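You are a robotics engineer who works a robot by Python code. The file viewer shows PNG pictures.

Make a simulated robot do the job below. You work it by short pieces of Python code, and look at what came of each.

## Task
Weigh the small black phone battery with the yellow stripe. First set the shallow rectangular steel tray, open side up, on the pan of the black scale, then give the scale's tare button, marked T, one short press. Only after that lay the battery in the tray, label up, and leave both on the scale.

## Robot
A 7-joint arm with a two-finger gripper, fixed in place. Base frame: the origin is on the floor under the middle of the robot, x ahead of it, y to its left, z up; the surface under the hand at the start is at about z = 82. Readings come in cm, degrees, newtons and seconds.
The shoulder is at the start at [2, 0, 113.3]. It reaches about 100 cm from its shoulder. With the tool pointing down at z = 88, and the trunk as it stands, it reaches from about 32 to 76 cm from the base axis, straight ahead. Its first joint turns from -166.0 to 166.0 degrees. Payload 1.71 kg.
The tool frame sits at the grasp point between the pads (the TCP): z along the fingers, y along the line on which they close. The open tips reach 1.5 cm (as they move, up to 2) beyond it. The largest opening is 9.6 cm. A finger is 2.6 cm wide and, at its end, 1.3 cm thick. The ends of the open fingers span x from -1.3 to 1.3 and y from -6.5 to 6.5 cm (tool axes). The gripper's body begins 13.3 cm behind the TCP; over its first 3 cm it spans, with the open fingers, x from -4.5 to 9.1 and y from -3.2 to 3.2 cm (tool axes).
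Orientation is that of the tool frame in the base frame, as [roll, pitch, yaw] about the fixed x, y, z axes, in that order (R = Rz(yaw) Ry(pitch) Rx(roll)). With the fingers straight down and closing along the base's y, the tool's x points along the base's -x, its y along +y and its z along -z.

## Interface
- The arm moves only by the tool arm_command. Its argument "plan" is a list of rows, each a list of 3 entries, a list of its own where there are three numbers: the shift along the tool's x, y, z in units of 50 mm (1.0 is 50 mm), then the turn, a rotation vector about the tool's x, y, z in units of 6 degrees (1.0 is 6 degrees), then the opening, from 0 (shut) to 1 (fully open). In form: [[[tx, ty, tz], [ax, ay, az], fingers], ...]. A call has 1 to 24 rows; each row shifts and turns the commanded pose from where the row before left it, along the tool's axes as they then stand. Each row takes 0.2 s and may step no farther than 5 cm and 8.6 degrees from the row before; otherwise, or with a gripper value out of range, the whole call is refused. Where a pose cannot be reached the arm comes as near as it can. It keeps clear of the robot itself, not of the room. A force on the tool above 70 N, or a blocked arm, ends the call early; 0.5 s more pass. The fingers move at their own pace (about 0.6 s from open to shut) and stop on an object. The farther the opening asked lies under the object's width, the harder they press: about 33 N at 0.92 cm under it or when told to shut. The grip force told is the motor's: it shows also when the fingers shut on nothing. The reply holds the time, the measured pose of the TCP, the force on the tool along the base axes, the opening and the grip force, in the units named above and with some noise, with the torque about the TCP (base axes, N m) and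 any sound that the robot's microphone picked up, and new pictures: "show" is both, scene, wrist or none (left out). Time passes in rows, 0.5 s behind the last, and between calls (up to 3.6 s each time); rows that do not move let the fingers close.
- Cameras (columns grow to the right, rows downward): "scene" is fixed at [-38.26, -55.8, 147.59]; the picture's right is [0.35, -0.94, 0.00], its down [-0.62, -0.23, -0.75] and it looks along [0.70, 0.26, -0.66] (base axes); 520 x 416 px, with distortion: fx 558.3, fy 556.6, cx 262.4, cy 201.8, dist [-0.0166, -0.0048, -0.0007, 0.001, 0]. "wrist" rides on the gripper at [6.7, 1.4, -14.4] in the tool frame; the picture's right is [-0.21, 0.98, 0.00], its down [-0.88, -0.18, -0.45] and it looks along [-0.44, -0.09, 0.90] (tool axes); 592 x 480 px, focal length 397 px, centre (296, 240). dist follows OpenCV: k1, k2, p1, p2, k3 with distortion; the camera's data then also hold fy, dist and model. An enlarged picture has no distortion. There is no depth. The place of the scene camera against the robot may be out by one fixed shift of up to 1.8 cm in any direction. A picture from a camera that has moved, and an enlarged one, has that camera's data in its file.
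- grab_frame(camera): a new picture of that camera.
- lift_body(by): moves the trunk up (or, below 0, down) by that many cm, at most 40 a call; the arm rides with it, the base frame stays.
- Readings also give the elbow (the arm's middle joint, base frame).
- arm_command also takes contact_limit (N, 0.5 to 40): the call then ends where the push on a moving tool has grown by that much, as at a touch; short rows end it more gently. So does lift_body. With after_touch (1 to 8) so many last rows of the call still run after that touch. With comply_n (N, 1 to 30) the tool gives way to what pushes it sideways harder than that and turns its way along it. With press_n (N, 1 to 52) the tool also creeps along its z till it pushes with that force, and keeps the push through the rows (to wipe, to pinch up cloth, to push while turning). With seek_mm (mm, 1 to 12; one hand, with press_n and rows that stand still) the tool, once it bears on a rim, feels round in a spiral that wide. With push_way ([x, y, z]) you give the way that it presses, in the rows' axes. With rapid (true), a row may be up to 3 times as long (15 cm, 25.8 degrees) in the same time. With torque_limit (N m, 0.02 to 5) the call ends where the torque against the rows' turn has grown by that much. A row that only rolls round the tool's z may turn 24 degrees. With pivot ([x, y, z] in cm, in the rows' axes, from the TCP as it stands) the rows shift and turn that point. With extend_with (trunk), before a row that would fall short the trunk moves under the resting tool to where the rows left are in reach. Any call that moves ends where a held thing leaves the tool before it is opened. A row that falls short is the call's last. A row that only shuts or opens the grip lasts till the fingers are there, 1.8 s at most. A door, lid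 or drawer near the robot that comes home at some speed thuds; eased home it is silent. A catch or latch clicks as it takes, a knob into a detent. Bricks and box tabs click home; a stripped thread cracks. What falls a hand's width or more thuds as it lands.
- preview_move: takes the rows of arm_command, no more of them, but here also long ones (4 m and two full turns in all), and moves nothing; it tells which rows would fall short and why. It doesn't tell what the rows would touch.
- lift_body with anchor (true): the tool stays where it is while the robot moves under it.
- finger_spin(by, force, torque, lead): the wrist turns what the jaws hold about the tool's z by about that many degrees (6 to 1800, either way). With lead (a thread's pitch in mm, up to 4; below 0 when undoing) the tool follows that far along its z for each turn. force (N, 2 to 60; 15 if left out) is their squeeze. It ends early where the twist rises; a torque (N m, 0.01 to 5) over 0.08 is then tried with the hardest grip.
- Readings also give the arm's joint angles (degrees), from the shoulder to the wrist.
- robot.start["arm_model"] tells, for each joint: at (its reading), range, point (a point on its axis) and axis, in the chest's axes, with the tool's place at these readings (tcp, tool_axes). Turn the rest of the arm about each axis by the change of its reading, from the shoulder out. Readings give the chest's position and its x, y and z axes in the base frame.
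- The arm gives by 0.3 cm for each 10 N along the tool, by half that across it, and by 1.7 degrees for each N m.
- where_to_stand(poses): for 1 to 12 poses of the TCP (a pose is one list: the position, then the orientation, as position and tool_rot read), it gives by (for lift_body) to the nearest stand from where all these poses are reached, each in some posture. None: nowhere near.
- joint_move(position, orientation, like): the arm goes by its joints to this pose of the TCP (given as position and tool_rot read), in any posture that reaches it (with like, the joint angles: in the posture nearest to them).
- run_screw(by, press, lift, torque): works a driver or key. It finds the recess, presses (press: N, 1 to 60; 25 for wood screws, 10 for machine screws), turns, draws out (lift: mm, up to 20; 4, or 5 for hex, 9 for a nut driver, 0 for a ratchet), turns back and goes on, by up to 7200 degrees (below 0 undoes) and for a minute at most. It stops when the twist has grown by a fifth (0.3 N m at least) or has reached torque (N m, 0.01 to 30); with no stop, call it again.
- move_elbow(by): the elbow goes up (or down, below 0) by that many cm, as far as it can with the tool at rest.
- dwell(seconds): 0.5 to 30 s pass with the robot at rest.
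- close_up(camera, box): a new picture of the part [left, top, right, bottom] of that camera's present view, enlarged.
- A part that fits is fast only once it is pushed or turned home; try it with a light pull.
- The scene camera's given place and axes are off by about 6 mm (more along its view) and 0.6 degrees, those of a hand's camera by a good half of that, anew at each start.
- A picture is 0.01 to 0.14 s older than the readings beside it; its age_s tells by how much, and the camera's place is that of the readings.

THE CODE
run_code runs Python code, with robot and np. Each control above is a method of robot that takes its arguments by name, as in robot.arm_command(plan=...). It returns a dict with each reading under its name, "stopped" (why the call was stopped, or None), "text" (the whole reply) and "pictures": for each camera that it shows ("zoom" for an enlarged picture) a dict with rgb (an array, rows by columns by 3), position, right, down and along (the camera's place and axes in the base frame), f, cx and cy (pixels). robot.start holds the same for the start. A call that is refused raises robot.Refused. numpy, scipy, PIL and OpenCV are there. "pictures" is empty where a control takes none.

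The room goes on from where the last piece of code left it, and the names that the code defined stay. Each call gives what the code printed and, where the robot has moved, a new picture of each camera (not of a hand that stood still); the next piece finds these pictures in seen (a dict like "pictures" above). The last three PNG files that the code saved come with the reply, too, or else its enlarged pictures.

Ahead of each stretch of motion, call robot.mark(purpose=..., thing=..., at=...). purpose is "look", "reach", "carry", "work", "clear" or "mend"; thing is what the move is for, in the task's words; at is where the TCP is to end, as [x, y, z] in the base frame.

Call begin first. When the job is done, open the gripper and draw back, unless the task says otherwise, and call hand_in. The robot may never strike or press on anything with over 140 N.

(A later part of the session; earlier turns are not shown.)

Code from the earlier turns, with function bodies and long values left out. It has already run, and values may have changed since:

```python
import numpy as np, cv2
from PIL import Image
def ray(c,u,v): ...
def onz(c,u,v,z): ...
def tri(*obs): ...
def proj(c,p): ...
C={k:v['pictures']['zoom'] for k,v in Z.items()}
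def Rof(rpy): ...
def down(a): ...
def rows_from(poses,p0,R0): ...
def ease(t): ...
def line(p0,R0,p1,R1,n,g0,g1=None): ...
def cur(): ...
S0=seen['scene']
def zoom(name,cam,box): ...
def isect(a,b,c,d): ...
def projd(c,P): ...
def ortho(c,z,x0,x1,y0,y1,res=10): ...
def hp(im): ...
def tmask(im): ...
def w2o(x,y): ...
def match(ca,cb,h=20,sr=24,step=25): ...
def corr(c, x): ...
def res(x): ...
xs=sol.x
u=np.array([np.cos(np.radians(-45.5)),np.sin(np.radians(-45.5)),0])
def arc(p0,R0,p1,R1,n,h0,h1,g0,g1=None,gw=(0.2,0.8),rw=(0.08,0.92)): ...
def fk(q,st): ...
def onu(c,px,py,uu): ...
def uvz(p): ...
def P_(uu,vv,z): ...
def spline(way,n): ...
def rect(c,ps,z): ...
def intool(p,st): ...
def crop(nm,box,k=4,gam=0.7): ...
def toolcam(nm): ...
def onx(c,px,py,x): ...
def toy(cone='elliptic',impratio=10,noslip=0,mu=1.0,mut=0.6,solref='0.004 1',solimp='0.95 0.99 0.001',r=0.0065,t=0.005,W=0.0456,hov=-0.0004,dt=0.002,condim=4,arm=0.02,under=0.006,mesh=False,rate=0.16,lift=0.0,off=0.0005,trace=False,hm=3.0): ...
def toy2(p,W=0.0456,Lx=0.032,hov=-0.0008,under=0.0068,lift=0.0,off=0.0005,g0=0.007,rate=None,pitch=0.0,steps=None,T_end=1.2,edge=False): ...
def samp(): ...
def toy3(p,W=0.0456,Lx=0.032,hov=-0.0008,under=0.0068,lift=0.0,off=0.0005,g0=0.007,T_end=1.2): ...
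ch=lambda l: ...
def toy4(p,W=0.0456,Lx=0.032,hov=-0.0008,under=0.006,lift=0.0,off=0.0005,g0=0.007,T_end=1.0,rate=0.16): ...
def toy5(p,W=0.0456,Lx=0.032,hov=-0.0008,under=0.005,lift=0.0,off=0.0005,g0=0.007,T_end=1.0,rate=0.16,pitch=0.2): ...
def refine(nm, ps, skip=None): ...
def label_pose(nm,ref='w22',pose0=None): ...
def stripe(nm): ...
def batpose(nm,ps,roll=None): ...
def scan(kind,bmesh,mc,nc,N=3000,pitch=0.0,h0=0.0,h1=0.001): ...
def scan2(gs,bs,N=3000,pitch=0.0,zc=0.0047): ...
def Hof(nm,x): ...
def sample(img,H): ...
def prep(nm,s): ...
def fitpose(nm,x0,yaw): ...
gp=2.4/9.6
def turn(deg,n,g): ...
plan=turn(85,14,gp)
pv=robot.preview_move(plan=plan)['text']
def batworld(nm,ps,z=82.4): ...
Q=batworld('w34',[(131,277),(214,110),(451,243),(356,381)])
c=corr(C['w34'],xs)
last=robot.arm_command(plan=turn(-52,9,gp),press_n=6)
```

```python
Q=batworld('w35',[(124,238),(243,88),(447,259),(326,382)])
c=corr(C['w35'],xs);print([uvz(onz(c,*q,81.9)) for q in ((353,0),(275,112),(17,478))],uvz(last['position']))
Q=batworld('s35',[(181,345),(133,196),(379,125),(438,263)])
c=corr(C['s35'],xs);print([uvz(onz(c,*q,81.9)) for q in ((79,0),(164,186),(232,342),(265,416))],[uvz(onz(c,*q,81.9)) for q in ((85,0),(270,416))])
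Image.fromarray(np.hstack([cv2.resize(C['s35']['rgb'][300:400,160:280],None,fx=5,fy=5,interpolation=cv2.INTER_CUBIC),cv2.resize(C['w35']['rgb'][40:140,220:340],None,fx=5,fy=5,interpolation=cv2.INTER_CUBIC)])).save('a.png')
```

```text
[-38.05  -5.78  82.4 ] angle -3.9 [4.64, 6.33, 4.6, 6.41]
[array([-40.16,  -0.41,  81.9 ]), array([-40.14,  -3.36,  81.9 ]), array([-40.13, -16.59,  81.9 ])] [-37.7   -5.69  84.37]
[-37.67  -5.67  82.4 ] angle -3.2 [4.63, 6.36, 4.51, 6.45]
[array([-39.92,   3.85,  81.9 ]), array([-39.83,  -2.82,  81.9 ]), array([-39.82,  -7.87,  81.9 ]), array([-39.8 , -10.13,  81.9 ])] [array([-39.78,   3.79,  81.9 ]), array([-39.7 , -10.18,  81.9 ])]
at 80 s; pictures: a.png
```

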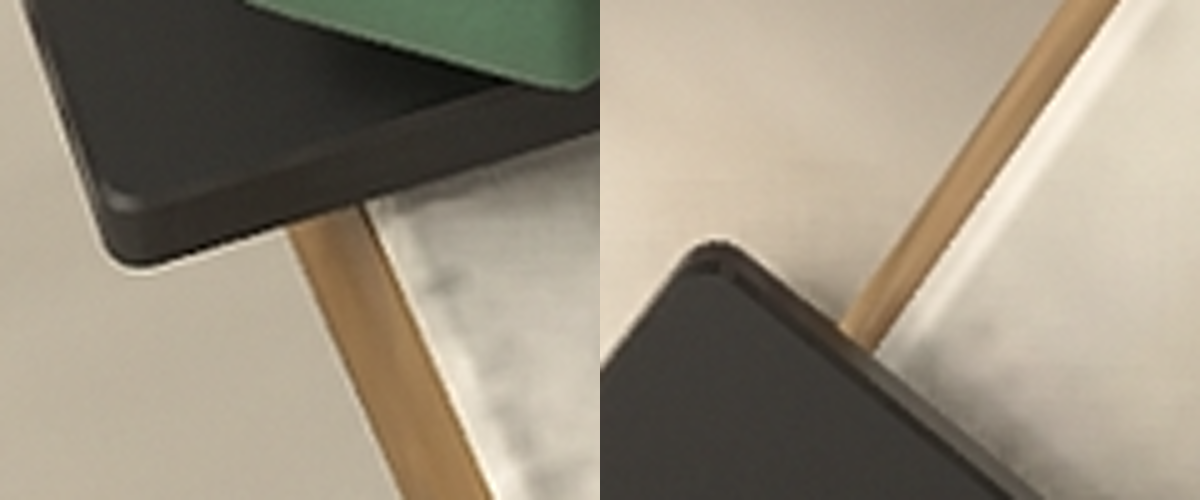

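```python
p0,R0=cur()
d=R0.inv().apply(-u*1.22);d[2]=0
w=np.diff([ease(i/6) for i in range(7)])
last=robot.arm_command(plan=[[[float(d[0]*s/5),float(d[1]*s/5),0],[0,0,float(-4.0*s/6)],gp] for s in w],press_n=5);print(last['text'])
zoom('w36','wrist',[130,80,450,340]);zoom('s36','scene',[165,280,252,350]);
```

```text
t: 81.5
position: [4.42, -32.09, 84.48]
tool_rot: [-179.8, 0.2, 96.6]
wrist_force: [1.6, 0.2, 5.0]
wrist_torque: [-0.02, -0.06, -0.02]
finger_gap: 2.43
finger_force: 0.0
joint angles: [88.0, 35.4, -1.0, 141.8, 28.5, 2.9, -33.9]
elbow: [3.0, -26.35, 143.8]
joints allow a turn about the tool's z of: [260.0, -250.0]
trunk travel left (down, up): [-21.2, 17.4]
chest position: [1.82, 0.09, 113.23]
chest axes: [[0.9999, 0.0, -0.0165], [0.0, 1.0, -0.0001], [0.0165, 0.0001, 0.9999]]
stops so far: 1
at 82 s; pictures: scene, wrist, 201_zoom.png, 202_zoom.png
```

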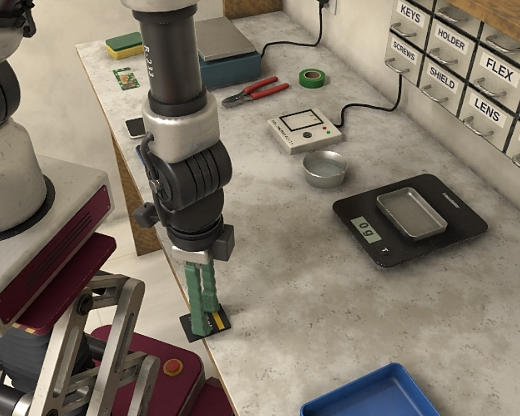

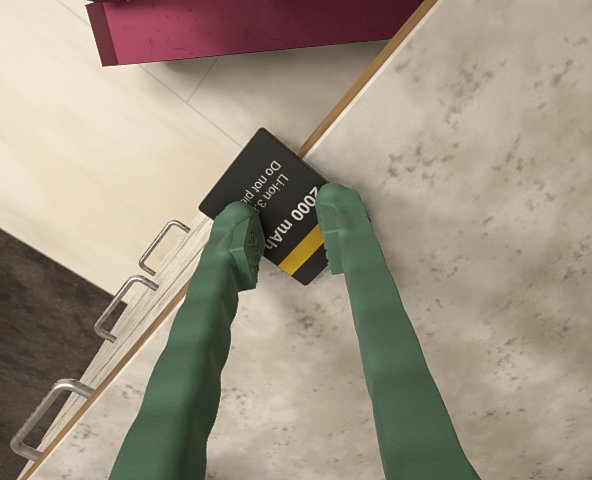

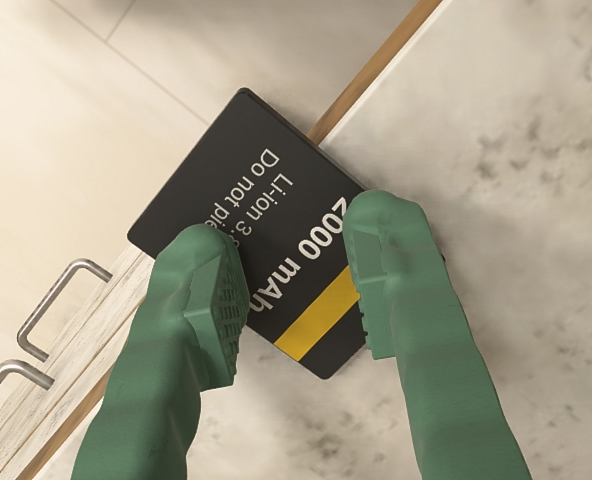

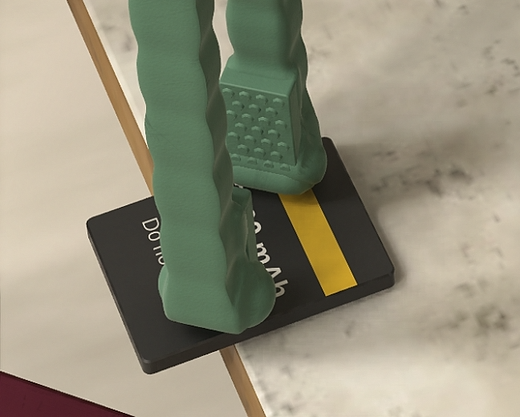

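```python
Q=batworld('w36',[(124,237),(243,88),(447,259),(326,381)],82.5)
c=corr(C['w36'],xs);print([uvz(onz(c,*q,82.0)) for q in ((442,0),(318,147),(29,478))],uvz(last['position']))
Q=batworld('s36',[(142,365),(85,220),(331,134),(398,274)])
c=corr(C['s36'],xs);print([uvz(onz(c,*q,81.9)) for q in ((79,0),(232,342),(265,416))])
```

```text
[-39.18  -5.9   82.5 ] angle 0.0 [4.59, 6.29, 4.55, 6.37]
[array([-40.19,   0.49,  82.  ]), array([-40.14,  -3.64,  82.  ]), array([-40.22, -16.53,  82.  ])] [-38.82  -5.62  84.48]
[-38.81  -5.69  82.4 ] angle -0.1 [4.56, 6.45, 4.63, 6.46]
[array([-39.92,   3.85,  81.9 ]), array([-39.82,  -7.87,  81.9 ]), array([-39.8 , -10.13,  81.9 ])]
at 82 s; pictures: none, as the robot has not moved
```

```python
p0,R0=cur()
d=R0.inv().apply(-u*0.15);d[2]=0
last=robot.arm_command(plan=[[[float(d[0]/5),float(d[1]/5),0],[0,0,0],gp],[[0,0,0],[0,0,0],gp],[[0,0,-0.15/5],[0,0,0],gp],[[0,0,-0.2/5],[0,0,0],gp],[[0,0,-0.35/5],[0,0,0],gp],[[0,0,-0.4/5],[0,0,0],gp]]);print(last['text'])
p0,R0=cur();go=5.6/9.6;Rp=down(-45.5);e=P_(-41.25,-5.7,85.1)
plan=rows_from(line(p0,R0,e,Rp,8,gp,go),p0,R0)
if last['stopped'] is None and p0[2]>85.1:
    robot.mark(purpose='reach',thing='small black phone battery with the yellow stripe',at=[float(e[0]),float(e[1]),83.65])
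    last=robot.arm_command(plan=plan);print(last['text'])
zoom('w37','wrist',[130,110,450,370]);zoom('s37','scene',[160,280,247,350]);
```

```text
t: 83.6
position: [4.28, -31.93, 85.48]
tool_rot: [-179.7, 0.2, 97.1]
wrist_force: [1.0, -0.8, -0.6]
wrist_torque: [-0.01, 0.04, -0.01]
finger_gap: 2.43
finger_force: 0.2
joint angles: [86.9, 33.9, -2.4, 142.1, 28.1, 4.3, -34.1]
elbow: [3.06, -25.73, 144.52]
joints allow a turn about the tool's z of: [250.0, -250.0]
trunk travel left (down, up): [-21.2, 17.4]
chest position: [1.8, 0.07, 113.23]
chest axes: [[0.9999, 0.0, -0.0164], [0.0, 1.0, 0.0001], [0.0164, -0.0001, 0.9999]]
stops so far: 1
t: 85.5
position: [2.6, -30.27, 84.95]
tool_rot: [179.8, 0.2, 134.3]
wrist_force: [0.1, 0.1, 0.5]
wrist_torque: [0.02, -0.02, 0.02]
finger_gap: 5.45
finger_force: 0.0
joint angles: [94.0, 34.3, 1.8, 144.6, 7.2, 1.3, -54.0]
elbow: [0.32, -25.86, 144.0]
joints allow a turn about the tool's z of: [300.0, -210.0]
trunk travel left (down, up): [-21.2, 17.4]
chest position: [1.88, 0.04, 113.2]
chest axes: [[0.9999, 0.0, -0.0161], [0.0, 1.0, 0.0002], [0.0161, -0.0002, 0.9999]]
stops so far: 1
at 86 s; pictures: scene, wrist, 206_zoom.png, 207_zoom.png
```

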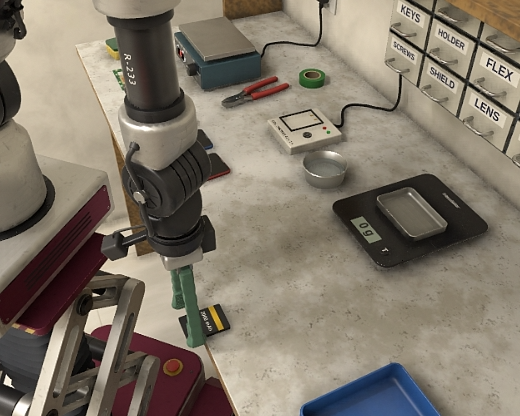

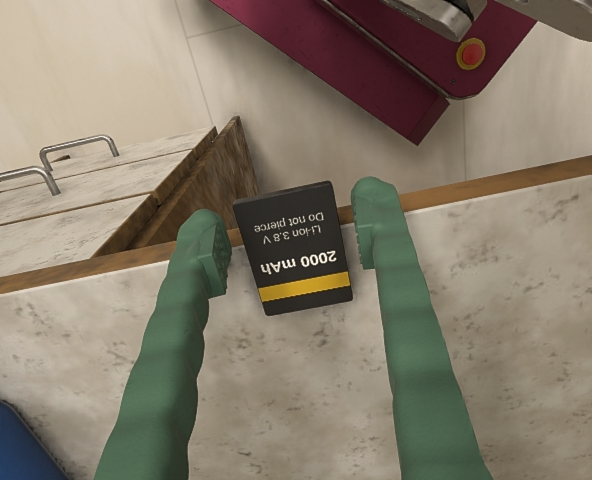

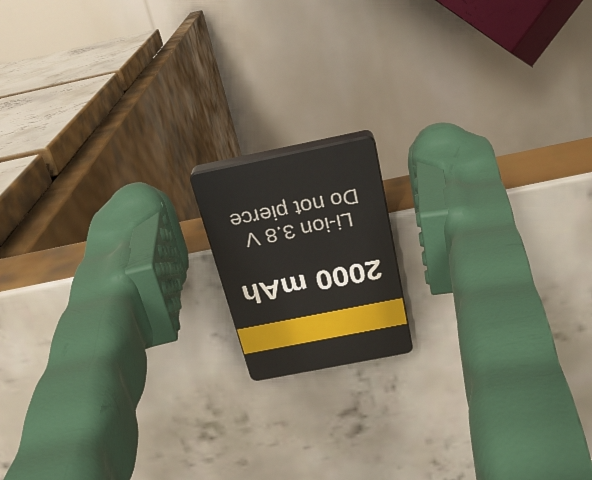

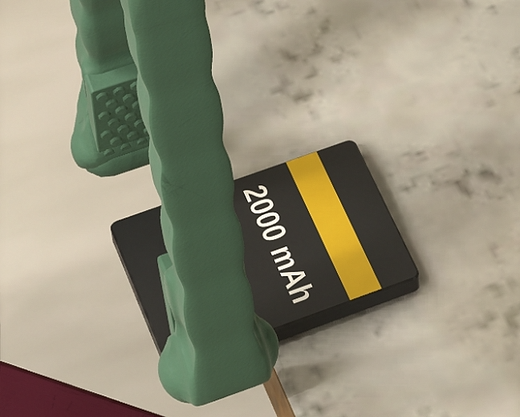

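```python
x=fitpose('w37',[-2.0,-0.17,2.55,0,-0.8,0],0);print(x)
tc=toolcam('w37')
def ontz(c,px,py,z):
    o,d=ray(c,px,py);return o+d*(z-o[2])/d[2]
print('edge',[ontz(tc,*q,x[2]+0.5) for q in ((0,291),(210,249),(388,213),(590,173))])
# finger centre in x, from the pad's four top corners (pad is symmetric)
tc=toolcam('w1_fl');tr=toolcam('w1_fr')
for z in (-2.2,-2.4,-2.6): print(z,ontz(tc,317,232,z),ontz(tc,386,408,z),ontz(tr,178,250,z),ontz(tr,196,449,z))
tc=toolcam('w24l');print([ontz(tc,*q,1.35) for q in ((275,155),(320,300),(240,105),(321,350))])
```

```text
[-2.27 -0.36  2.5   0.17 -0.77 -0.53]
edge [array([-1.47, -8.77,  3.  ]), array([-1.42, -2.83,  3.  ]), array([-1.37,  1.97,  3.  ]), array([-1.33,  7.17,  3.  ])]
-2.2 [ 0.8 -4.4 -2.2] [-0.97 -4.42 -2.2 ] [ 0.81  3.99 -2.2 ] [-0.98  3.98 -2.2 ]
-2.4 [ 0.89 -4.31 -2.4 ] [-0.84 -4.33 -2.4 ] [ 0.91  3.94 -2.4 ] [-0.85  3.94 -2.4 ]
-2.6 [ 0.99 -4.21 -2.6 ] [-0.71 -4.23 -2.6 ] [ 1.01  3.9  -2.6 ] [-0.73  3.89 -2.6 ]
[array([ 0.62, -2.84,  1.35]), array([-0.6 , -2.84,  1.35]), array([ 1.05, -2.98,  1.35]), array([-1.01, -2.95,  1.35])]
at 86 s; pictures: none, as the robot has not moved
```

```python
last=robot.arm_command(plan=[[[-0.03/5,-0.17/5,0.2/5],[0.1/6,0,-0.2/6],go],[[0,0,0.3/5],[0,0,0],go]]);print(last['text'])
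zoom('w38','wrist',[130,110,450,370]);x=fitpose('w38',[-2.25,-0.17,2.0,0,-0.8,0],0);print(x)
if abs(x[1]+0.17)<0.2:
    last=robot.arm_command(plan=[[[0,float(x[1]+0.17)/5,0.2/5],[0,0,0],go]]+[[[0,0,float((x[2]-1.25-0.2)/3)/5],[0,0,0],go]]*3+[[[0,0,0],[0,0,0],go]]*2);print(last['text'])
zoom('w39','wrist',[130,110,450,370]);x=fitpose('w39',[-2.25,-0.17,1.3,0,-0.8,0],0);print(x);zoom('s39','scene',[160,280,247,350]);
```

```text
t: 86.3
position: [2.49, -30.34, 84.46]
tool_rot: [179.8, 0.0, 134.9]
wrist_force: [0.4, 0.1, -0.9]
wrist_torque: [0.0, 0.0, 0.01]
finger_gap: 5.45
finger_force: 0.0
joint angles: [94.2, 35.2, 1.8, 144.4, 6.7, 0.6, -54.3]
elbow: [0.2, -26.38, 144.07]
joints allow a turn about the tool's z of: [360.0, -290.0]
trunk travel left (down, up): [-21.2, 17.4]
chest position: [1.9, 0.06, 113.2]
chest axes: [[0.9999, 0.0, -0.0163], [0.0, 1.0, 0.0], [0.0163, 0.0, 0.9999]]
stops so far: 1
[-2.34 -0.24  2.08  0.06 -0.83 -0.08]
t: 87.5
position: [2.46, -30.56, 83.59]
tool_rot: [179.8, 0.0, 134.9]
wrist_force: [-0.5, 0.6, 1.2]
mean force: [0.07, 0.06, -0.37]
wrist_torque: [0.01, 0.01, 0.03]
finger_gap: 5.45
finger_force: 0.0
joint angles: [94.3, 36.9, 1.9, 143.9, 6.6, -0.6, -54.1]
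elbow: [0.17, -27.17, 143.35]
joints allow a turn about the tool's z of: [300.0, -290.0]
trunk travel left (down, up): [-21.2, 17.4]
chest position: [1.91, 0.05, 113.2]
chest axes: [[0.9999, 0.0, -0.0164], [0.0, 1.0, 0.0001], [0.0164, -0.0001, 0.9999]]
stops so far: 1
[-2.19 -0.09  1.18  0.07 -0.81 -0.09]
at 88 s; pictures: scene, wrist, 210_zoom.png, 212_zoom.png, 213_zoom.png
```

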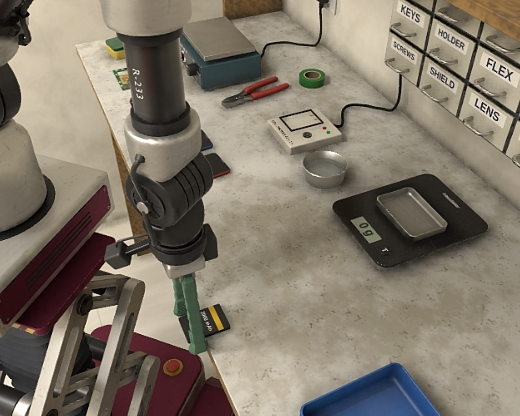

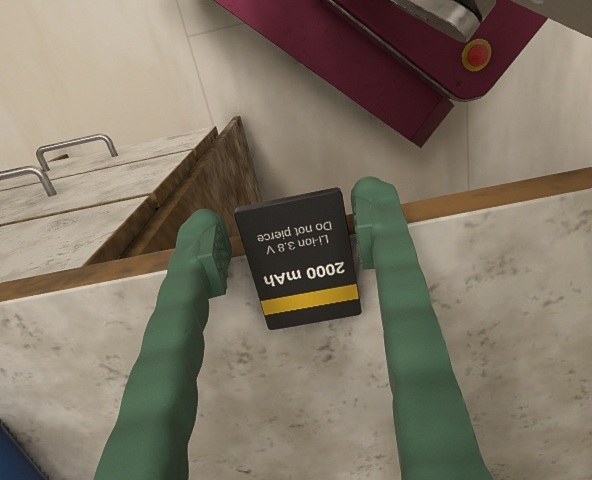

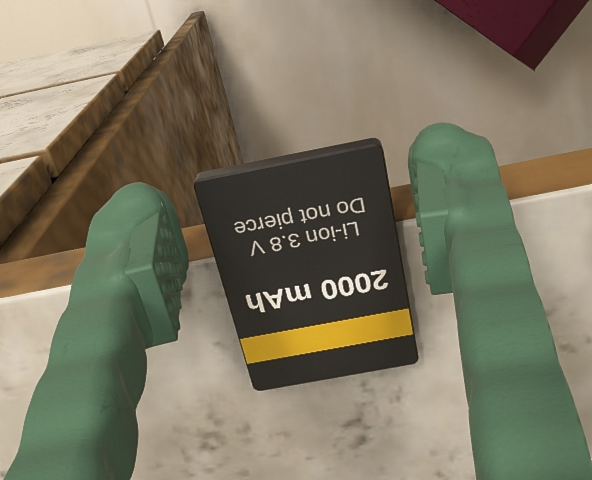

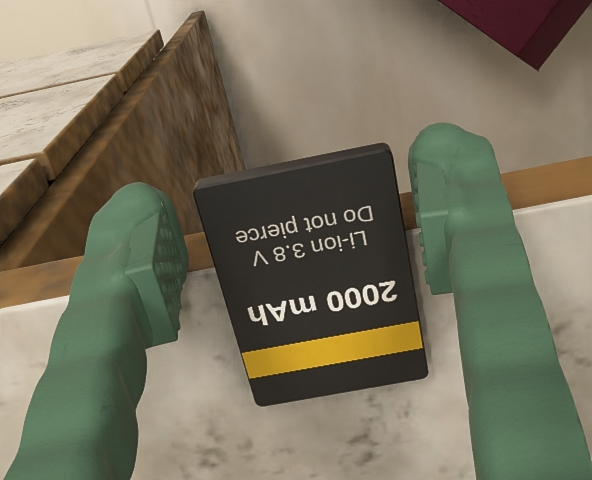

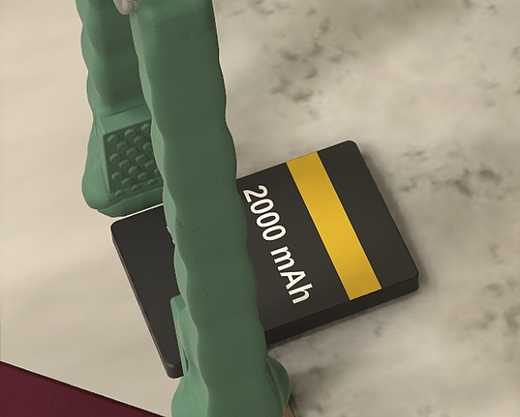

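```python
gh=4.15/9.6
last=robot.arm_command(plan=[[[0,0.04/5,0],[0,0,0],5.1/9.6],[[0,0,0],[0,0,0],4.7/9.6],[[0,0,0],[0,0,0],4.7/9.6]]+[[[0,0,0],[0,0,0],gh]]*3);print(last['text'])
zoom('w40','wrist',[130,110,450,370]);x=fitpose('w40',[-2.2,-0.17,1.2,0,-0.8,0],0);print(x);zoom('s40','scene',[160,285,247,355]);
```

```text
t: 89.1
position: [2.45, -30.53, 83.59]
tool_rot: [180.0, 0.0, 134.8]
wrist_force: [0.4, -0.1, 0.4]
mean force: [-0.16, 0.0, 0.23]
wrist_torque: [0.01, 0.02, 0.0]
finger_gap: 4.6
finger_force: 11.1
joint angles: [93.9, 36.9, 1.7, 144.1, 6.6, -0.9, -54.0]
elbow: [0.21, -27.2, 142.84]
joints allow a turn about the tool's z of: [300.0, -290.0]
trunk travel left (down, up): [-21.2, 17.4]
chest position: [1.91, 0.06, 113.2]
chest axes: [[0.9999, 0.0, -0.0164], [0.0, 1.0, 0.0], [0.0164, 0.0, 0.9999]]
stops so far: 1
[-2.24 -0.19  1.17 -0.16 -1.05 -1.13]
at 89 s; pictures: scene, wrist, 216_zoom.png, 217_zoom.png
```

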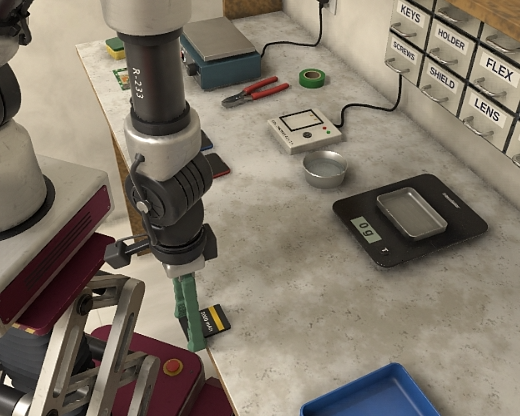

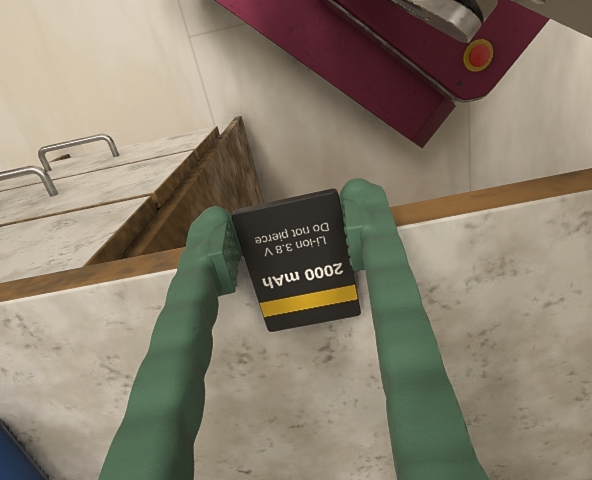

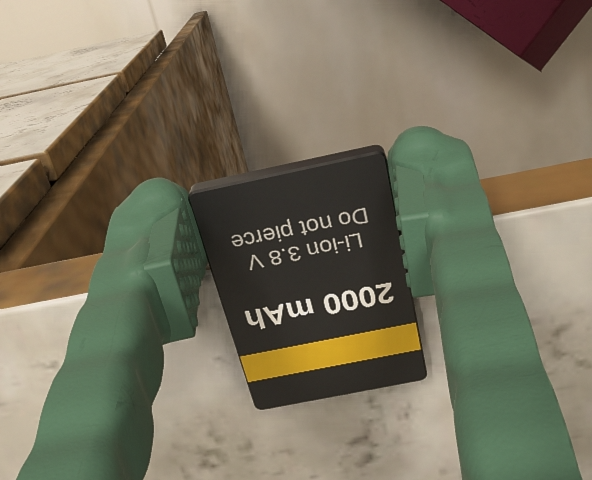

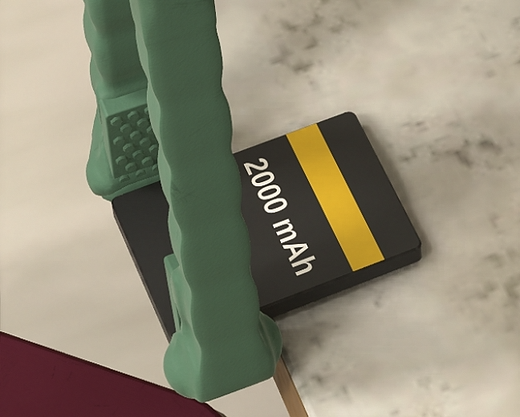

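```python
p0,R0=cur();u0,v0,_=uvz(p0)
way=[[*p0,-45.2,gh],[*P_(u0,v0,84.5),-45.2,gh],[*P_(u0+1.2,v0+0.15,85.3),-45.3,gh],[*P_(u0+6,v0+0.8,85.9),-45.4,gh],[*P_(-24,-3.0,87.2),-45.5,gh]]
robot.mark(purpose='carry',thing='small black phone battery with the yellow stripe',at=list(map(float,P_(-2.1,-0.3,86.0))))
last=robot.arm_command(plan=rows_from(spline(way,13),p0,R0));print(last['text'])
zoom('w41','wrist',[130,110,450,370]);x=fitpose('w41',[-2.2,-0.17,1.2,0,-0.8,0],0);print(x)
```

```text
t: 92.2
position: [16.72, -40.92, 87.16]
tool_rot: [179.7, -0.1, 134.2]
wrist_force: [0.2, 0.3, -1.2]
wrist_torque: [0.04, 0.0, 0.01]
finger_gap: 4.6
finger_force: 11.5
joint angles: [68.1, 36.8, -5.8, 122.3, 12.9, 21.4, -38.9]
elbow: [11.8, -24.96, 143.25]
joints allow a turn about the tool's z of: [260.0, -210.0]
trunk travel left (down, up): [-21.2, 17.4]
chest position: [1.91, 0.05, 113.2]
chest axes: [[0.9999, 0.0, -0.0164], [0.0, 1.0, 0.0001], [0.0164, -0.0001, 0.9999]]
stops so far: 1
[-2.24 -0.19  1.17 -0.17 -1.04 -1.12]
at 92 s; pictures: scene, wrist, 220_zoom.png
```

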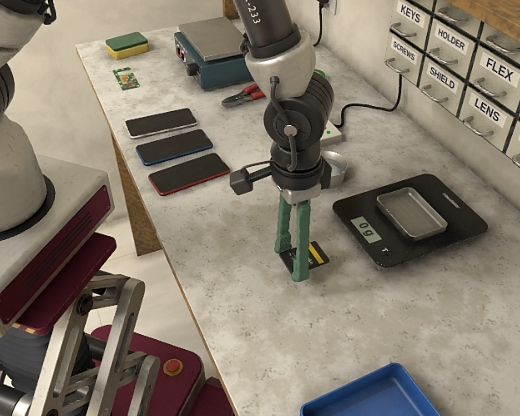

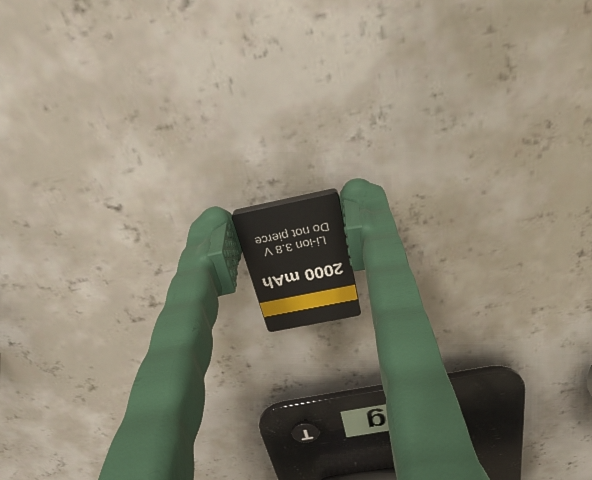

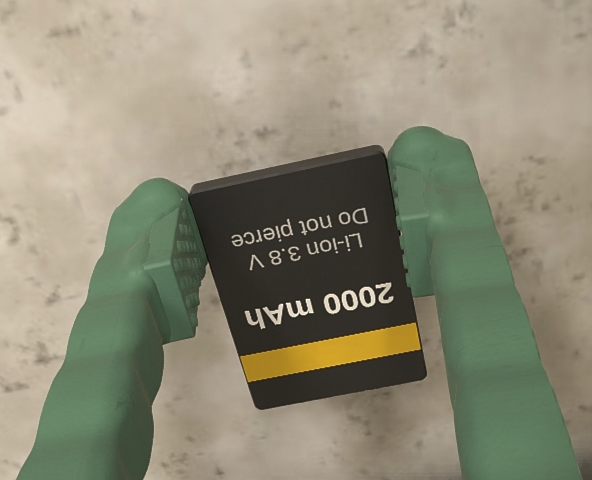

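```python
zoom('s41_tray','scene',[368,178,455,248])
c=corr(C['s8_tray'],xs)
A_=((68,102),(225,55));B_=((268,62),(466,258));C_=((456,289),(280,347));D_=((238,335),(55,132))
K_=[isect(*D_,*A_),isect(*A_,*B_),isect(*B_,*C_),isect(*C_,*D_)]
P=rect(c,K_,85.45);print(uvz(P.mean(0)), np.abs(C['s41_tray']['rgb'].astype(float)-C['s8_tray']['rgb']).mean())
p0,R0=cur();Rp=down(-46.0)
way=[[*p0,-45.8,gh],[*P_(-15,-1.9,88.2),-46,gh],[*P_(-7,-0.9,88.3),-46,gh],[*P_(-2.2,-0.3,88.0),-46,gh]]
plan=rows_from(spline(way,15),p0,R0);pv=robot.preview_move(plan=plan)['text'];print(pv)
if 'every row' in pv:
    last=robot.arm_command(plan=plan);print(last['text'])
    zoom('w42','wrist',[140,130,460,390]);zoom('s42','scene',[368,178,455,248]);
```

```text
[ 35.22 -56.06  85.45] [7.48, 10.95, 7.55, 10.93] [-46.3, -135.5, 133.5, 44.2]
[-0.13 -0.45 85.45] 3.018855684683023
every row is in reach
t: 96.3
position: [33.81, -54.51, 88.24]
tool_rot: [-179.8, 0.3, 134.3]
wrist_force: [0.8, -0.1, 0.7]
wrist_torque: [0.01, 0.01, -0.02]
finger_gap: 4.6
finger_force: 11.6
joint angles: [54.5, 53.5, -11.3, 79.3, 13.3, 47.7, -24.4]
elbow: [21.6, -28.59, 134.21]
joints allow a turn about the tool's z of: [220.0, -190.0]
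trunk travel left (down, up): [-21.2, 17.4]
chest position: [1.93, 0.05, 113.15]
chest axes: [[0.9999, 0.0, -0.0166], [0.0, 1.0, 0.0001], [0.0166, -0.0001, 0.9999]]
stops so far: 1
at 96 s; pictures: scene, wrist, 222_zoom.png, 225_zoom.png, 226_zoom.png
```

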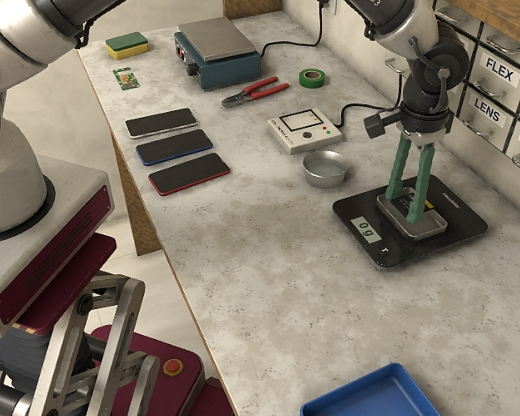

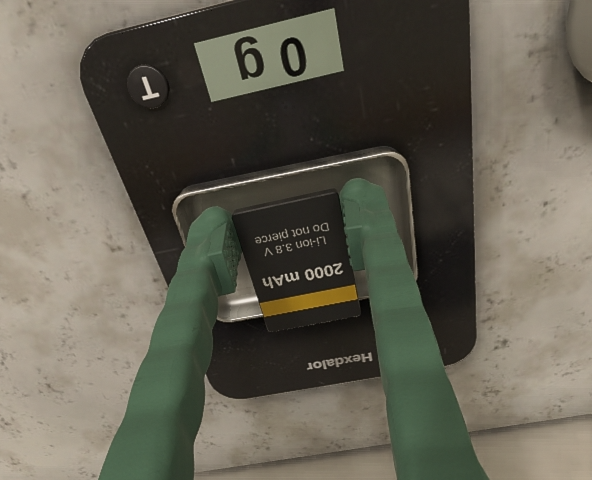

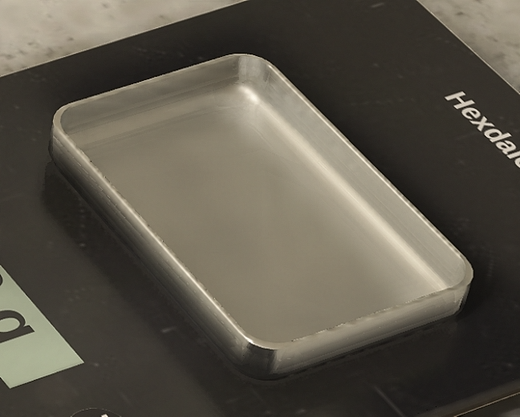

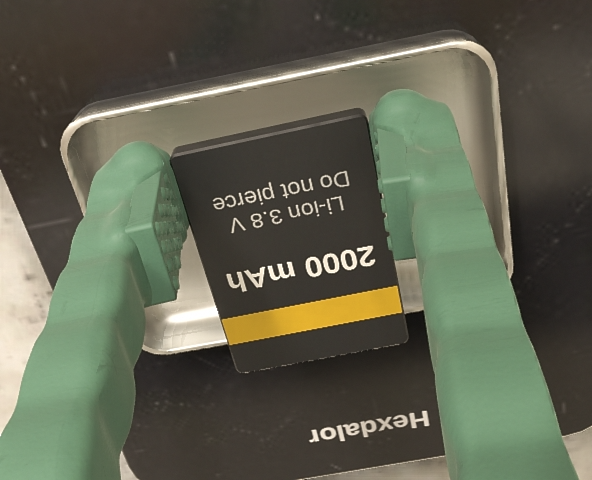

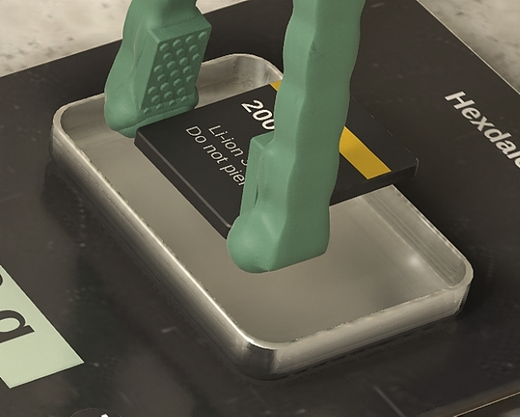

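```python
tc=toolcam('w42')
for z in (2.6,2.8,3.0):
    print(z,'near out',[ontz(tc,*q,z)[:2] for q in ((100,108),(430,42))],'near in',[ontz(tc,*q,z)[:2] for q in ((100,116),(430,50))],'\n   far out',[ontz(tc,*q,z)[:2] for q in ((175,353),(225,346),(420,315))],'left',ontz(tc,65,178,z)[:2],'right',[ontz(tc,*q,z)[:2] for q in ((500,90),(512,250))])
print('battery',[ontz(tc,*q,1.17)[:2] for q in ((168,156),(366,113),(410,343),(237,375))])
print('finger front',[ontz(tc,*q,1.3)[:2] for q in ((134,142),(398,89))])
Image.fromarray(np.vstack([cv2.resize(C['w42']['rgb'][20:140,300:520],None,fx=5,fy=5,interpolation=cv2.INTER_CUBIC),cv2.resize(C['w42']['rgb'][280:400,120:340],None,fx=5,fy=5,interpolation=cv2.INTER_CUBIC)])).save('a.png')
c=corr(C['s42'],xs);print([uvz(onz(c,*q,87.05)) for q in ((134,127),(420,158))],uvz(last['position']))
```

```text
2.6 near out [array([ 1.97, -4.16]), array([1.92, 3.88])] near in [array([ 1.77, -4.22]), array([1.73, 3.86])] 
   far out [array([-5.52, -4.38]), array([-5.58, -2.92]), array([-5.69,  2.68])] left [ 0.37 -5.61] right [array([0.41, 5.39]), array([-4.12,  5.35])]
2.8 near out [array([ 1.91, -4.22]), array([1.86, 3.91])] near in [array([ 1.72, -4.29]), array([1.67, 3.89])] 
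   far out [array([-5.66, -4.45]), array([-5.73, -2.97]), array([-5.83,  2.69])] left [ 0.3 -5.7] right [array([0.34, 5.44]), array([-4.24,  5.4 ])]
3.0 near out [array([ 1.86, -4.29]), array([1.81, 3.94])] near in [array([ 1.66, -4.35]), array([1.61, 3.92])] 
   far out [array([-5.81, -4.52]), array([-5.87, -3.02]), array([-5.98,  2.71])] left [ 0.22 -5.78] right [array([0.26, 5.49]), array([-4.37,  5.45])]
battery [array([ 0.94, -2.53]), array([1.03, 2.08]), array([-5.47,  2.2 ]), array([-5.54, -2.48])]
finger front [array([ 1.39, -3.23]), array([1.39, 2.87])]
[array([-2.91,  1.88, 87.05]), array([ 3.63, -2.49, 87.05])] [-2.23 -0.37 88.24]
at 96 s; pictures: a.png
```

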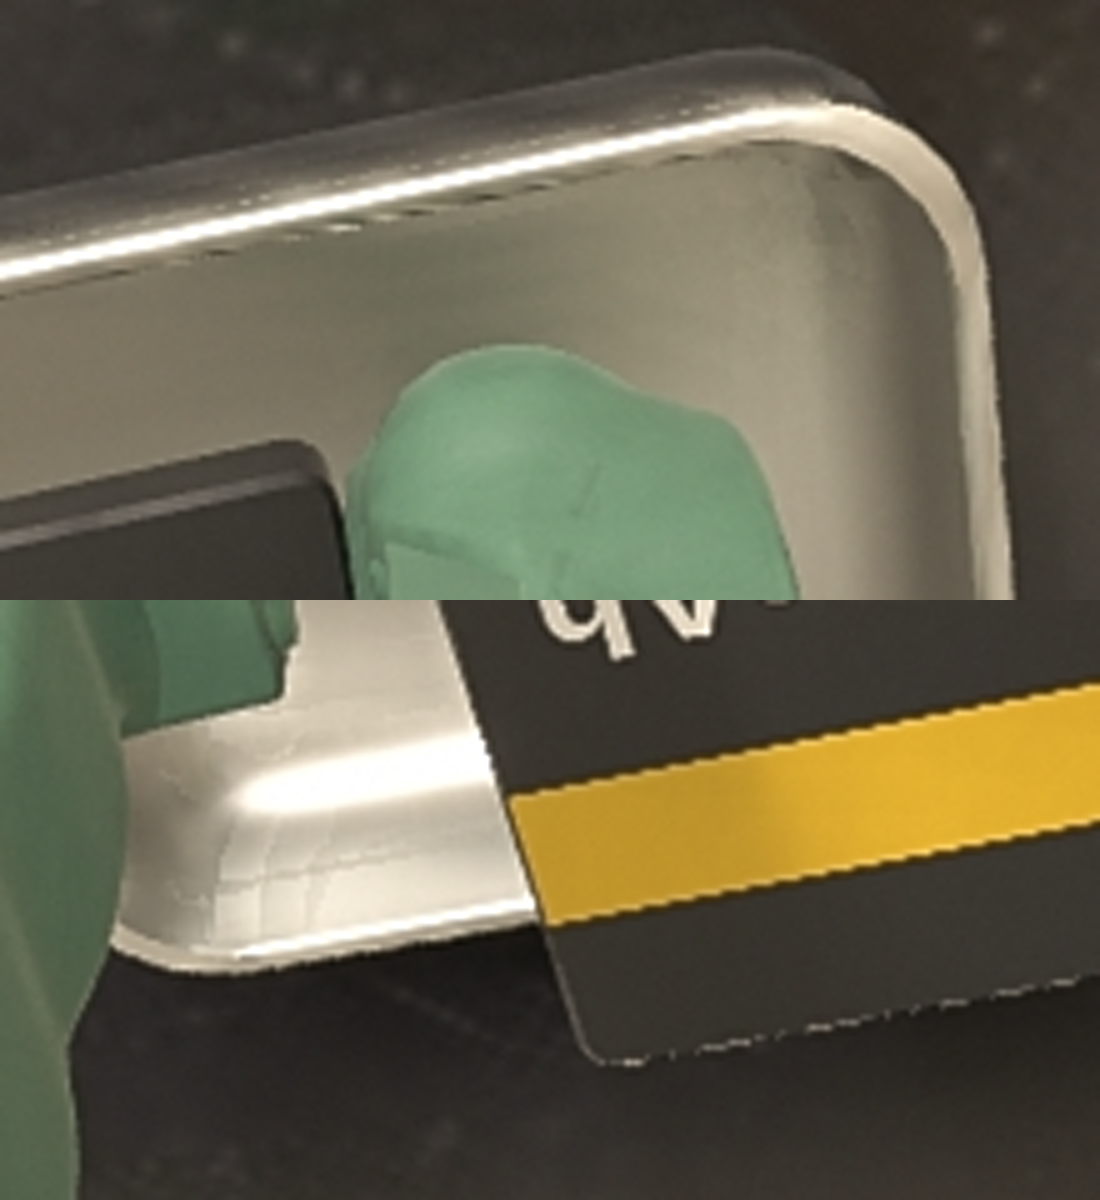

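```python
last=robot.arm_command(plan=[[[0.15/5,0.02/5,0.2/5],[0,0,0.5/6],gh],[[0.1/5,0.02/5,0.35/5],[0,0,0.5/6],gh],[[0,0,0.25/5],[0,0,0],gh]]);print(last['text'])
zoom('w43','wrist',[140,130,460,390]);zoom('s43','scene',[368,178,455,248]);
```

```text
t: 97.2
position: [33.73, -54.41, 87.26]
tool_rot: [-179.8, -0.1, 133.4]
wrist_force: [-0.6, 0.2, -0.7]
wrist_torque: [0.02, 0.01, -0.04]
finger_gap: 4.6
finger_force: 10.7
joint angles: [54.4, 54.4, -11.5, 79.2, 13.5, 47.4, -23.7]
elbow: [21.88, -28.83, 133.64]
joints allow a turn about the tool's z of: [220.0, -190.0]
trunk travel left (down, up): [-21.2, 17.4]
chest position: [1.82, -0.19, 113.12]
chest axes: [[0.9999, 0.0, -0.0168], [0.0, 1.0, 0.0003], [0.0168, -0.0003, 0.9999]]
stops so far: 1
at 97 s; pictures: scene, wrist, 229_zoom.png, 230_zoom.png
```

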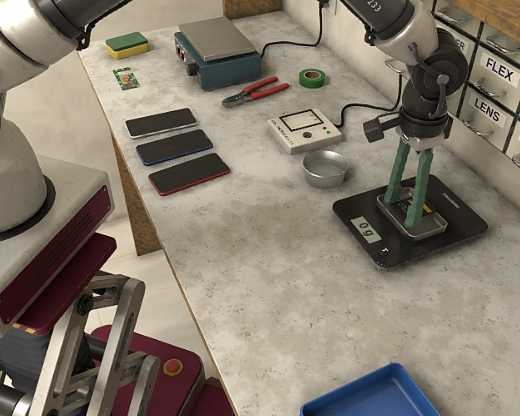

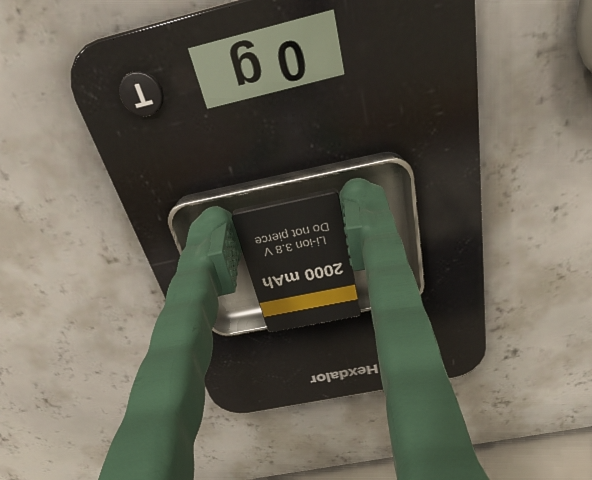

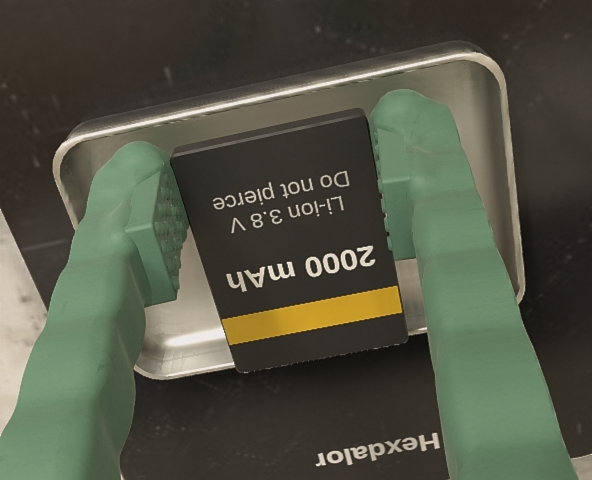

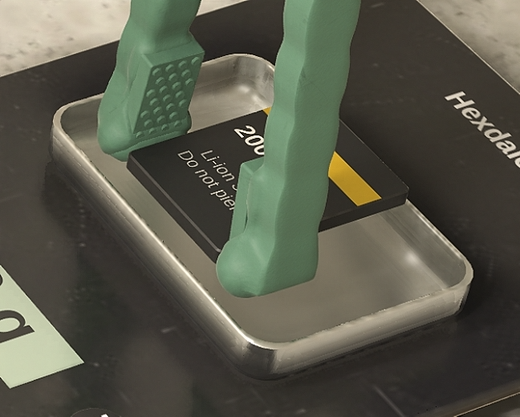

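```python
tc=toolcam('w43')
for z in (1.6,1.75,1.9):
    print(z,'near in',[ontz(tc,*q,z)[:2] for q in ((100,134),(440,61))],'far out',[ontz(tc,*q,z)[:2] for q in ((175,379),(228,372),(420,337))],'left',ontz(tc,57,195,z)[:2],'right',[ontz(tc,*q,z)[:2] for q in ((509,100),(525,270))])
```

```text
1.6 near in [array([ 1.64, -4.03]), array([1.73, 3.9 ])] far out [array([-5.66, -4.29]), array([-5.73, -2.8 ]), array([-5.67,  2.51])] left [ 0.36 -5.54] right [array([0.5 , 5.34]), array([-4.14,  5.4 ])]
1.75 near in [array([ 1.6 , -4.08]), array([1.68, 3.93])] far out [array([-5.77, -4.34]), array([-5.85, -2.84]), array([-5.78,  2.52])] left [ 0.3  -5.61] right [array([0.44, 5.38]), array([-4.24,  5.44])]
1.9 near in [array([ 1.55, -4.13]), array([1.64, 3.95])] far out [array([-5.89, -4.39]), array([-5.96, -2.88]), array([-5.9 ,  2.53])] left [ 0.24 -5.67] right [array([0.39, 5.42]), array([-4.35,  5.48])]
at 97 s; pictures: none, as the robot has not moved
```

```python
robot.mark(purpose='carry',thing='small black phone battery with the yellow stripe',at=[33.63,-54.3,86.0])
plan=[[[0.13/5,0,0.03/5],[0,0,0],gh]]+[[[0,0,0.25/5],[0,0,0],gh]]*3+[[[0,0,0.15/5],[0,0,0],gh]]*3
last=robot.arm_command(plan=plan,contact_limit=3.0);print(last['text'])
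zoom('w44','wrist',[140,130,460,390]);zoom('s44','scene',[368,178,455,248]);print(fitpose('w44',[-2.2,-0.17,1.2,0,-0.8,-1],0))
```

```text
t: 99.1
position: [33.62, -54.12, 86.14]
tool_rot: [-179.9, -0.1, 133.4]
wrist_force: [0.4, 0.2, 2.5]
wrist_torque: [0.0, -0.07, -0.03]
finger_gap: 4.6
finger_force: 11.5
joint angles: [54.5, 55.1, -11.1, 80.1, 13.8, 45.7, -23.9]
elbow: [21.67, -28.91, 132.97]
joints allow a turn about the tool's z of: [220.0, -190.0]
trunk travel left (down, up): [-21.2, 17.4]
chest position: [1.81, -0.16, 113.12]
chest axes: [[0.9999, 0.0, -0.0166], [0.0, 1.0, 0.0], [0.0166, 0.0, 0.9999]]
stops so far: 1
[-2.24 -0.19  1.17 -0.19 -0.99 -1.1 ]
at 99 s; pictures: scene, wrist, 233_zoom.png, 234_zoom.png
```

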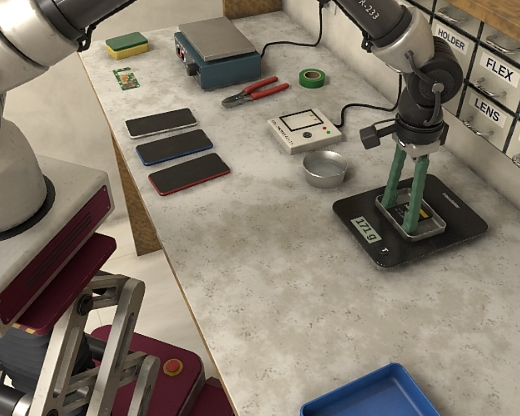

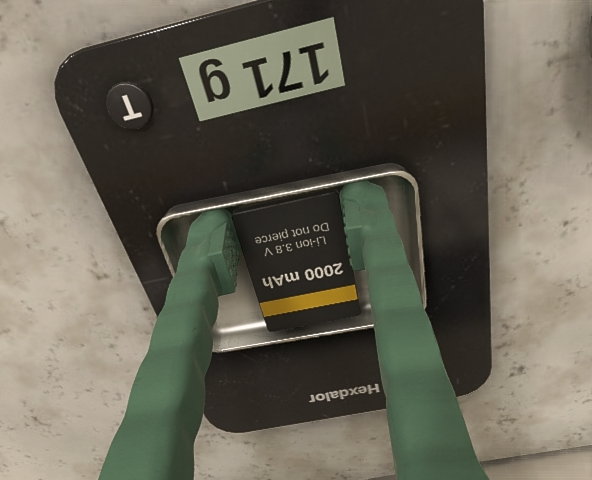

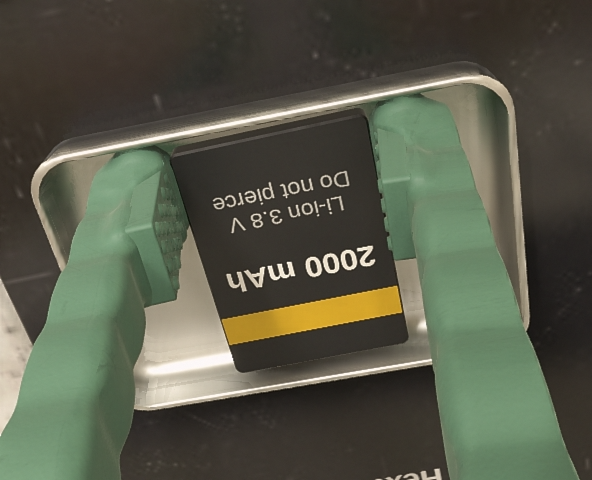

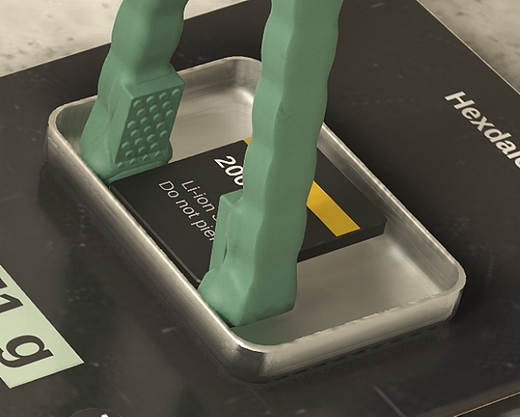

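```python
go=5.25/9.6
robot.mark(purpose='clear',thing='small black phone battery with the yellow stripe',at=list(map(float,P_(-20,0,98))))
last=robot.arm_command(plan=[[[0,0,0],[0,0,0],go]]*2);print(last['text'])
if last['finger_gap']>5.0:
    p0,R0=cur();u0,v0,_=uvz(p0)
    way=[[*p0,-46.6,go],[*P_(u0+0.2,v0,87.0),-46.6,go],[*P_(u0+0.1,v0,87.9),-46.6,go],[*P_(u0-0.8,v0,88.6),-46.6,go],[*P_(u0-5,v0,89.9),-46.6,0.8],[*P_(-13,v0,92.8),-46.6,1.0],[*P_(-20,0,98),-46.6,1.0]]
    last=robot.arm_command(plan=rows_from(spline(way,18),p0,R0));print(last['text'])
zoom('s45','scene',[345,170,465,266]);zoom('s45b','scene',[368,178,455,248]);
```

```text
t: 100.1
position: [33.62, -54.15, 86.11]
tool_rot: [-179.9, -0.1, 132.9]
wrist_force: [0.3, 0.1, 0.9]
mean force: [0.13, 0.18, 0.98]
wrist_torque: [0.01, -0.03, 0.03]
finger_gap: 5.21
finger_force: 0.2
joint angles: [54.5, 55.2, -11.2, 80.0, 13.8, 45.8, -23.6]
elbow: [21.67, -28.91, 132.97]
joints allow a turn about the tool's z of: [220.0, -190.0]
trunk travel left (down, up): [-21.2, 17.4]
chest position: [1.8, -0.16, 113.12]
chest axes: [[0.9999, 0.0, -0.0165], [0.0, 1.0, 0.0], [0.0165, 0.0, 0.9999]]
stops so far: 1
t: 104.0
position: [21.69, -41.41, 97.88]
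tool_rot: [-179.8, 0.1, 133.6]
wrist_force: [0.8, -1.4, -0.6]
wrist_torque: [-0.02, -0.01, -0.01]
finger_gap: 9.55
finger_force: 0.0
joint angles: [55.9, 26.0, -13.8, 115.8, 10.8, 38.8, -30.4]
elbow: [13.08, -17.99, 147.64]
joints allow a turn about the tool's z of: [250.0, -210.0]
trunk travel left (down, up): [-21.2, 17.4]
chest position: [1.8, -0.16, 113.12]
chest axes: [[0.9999, 0.0, -0.0165], [0.0, 1.0, 0.0], [0.0165, 0.0, 0.9999]]
stops so far: 1
at 104 s; pictures: scene, wrist, 238_zoom.png, 239_zoom.png
```

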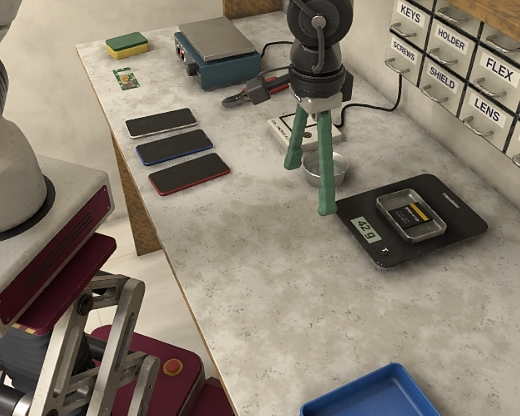

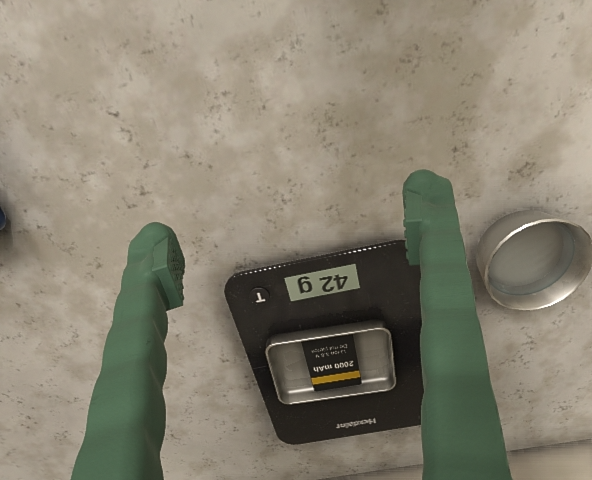

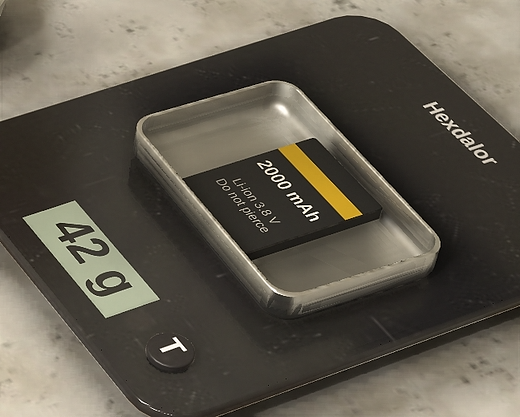

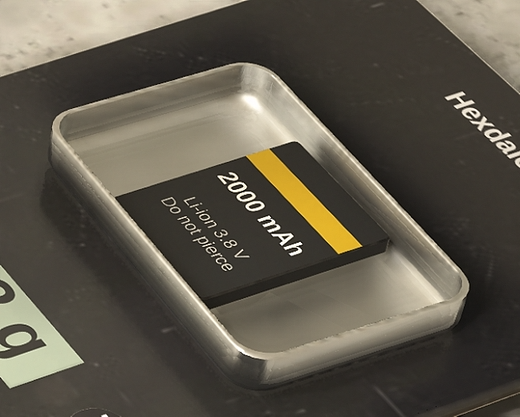

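```python
last=robot.dwell(seconds=2.0)
zoom('w46','wrist',[255,300,410,426]);zoom('s46','scene',[325,155,495,285])
bw=intool(P_(0,-0.7,84.6),last);x=fitpose('w46',[*bw,0,-0.8,-1],0);print(x,uvz(np.array(last['position'])+Rof(last['tool_rot']).apply(x[:3])))
Q=batworld('s45b',[(210,303),(110,196),(297,141),(390,237)],84.6)
S9=robot.grab_frame(camera='scene')['pictures']['scene']
Image.fromarray(np.hstack([S0['rgb'],S9['rgb']])).save('a.png');Image.fromarray(C['w46']['rgb']).save('b.png');Image.fromarray(C['s46']['rgb']).save('c.png')
```

```text
[-19.88  -0.5   13.52  -0.29  -0.34  -0.35] [-0.18 -0.82 84.5 ]
[-0.15 -0.59 84.6 ] angle -0.2 [4.85, 6.33, 4.48, 6.2]
at 106 s; pictures: scene, wrist, a.png, b.png, c.png
```

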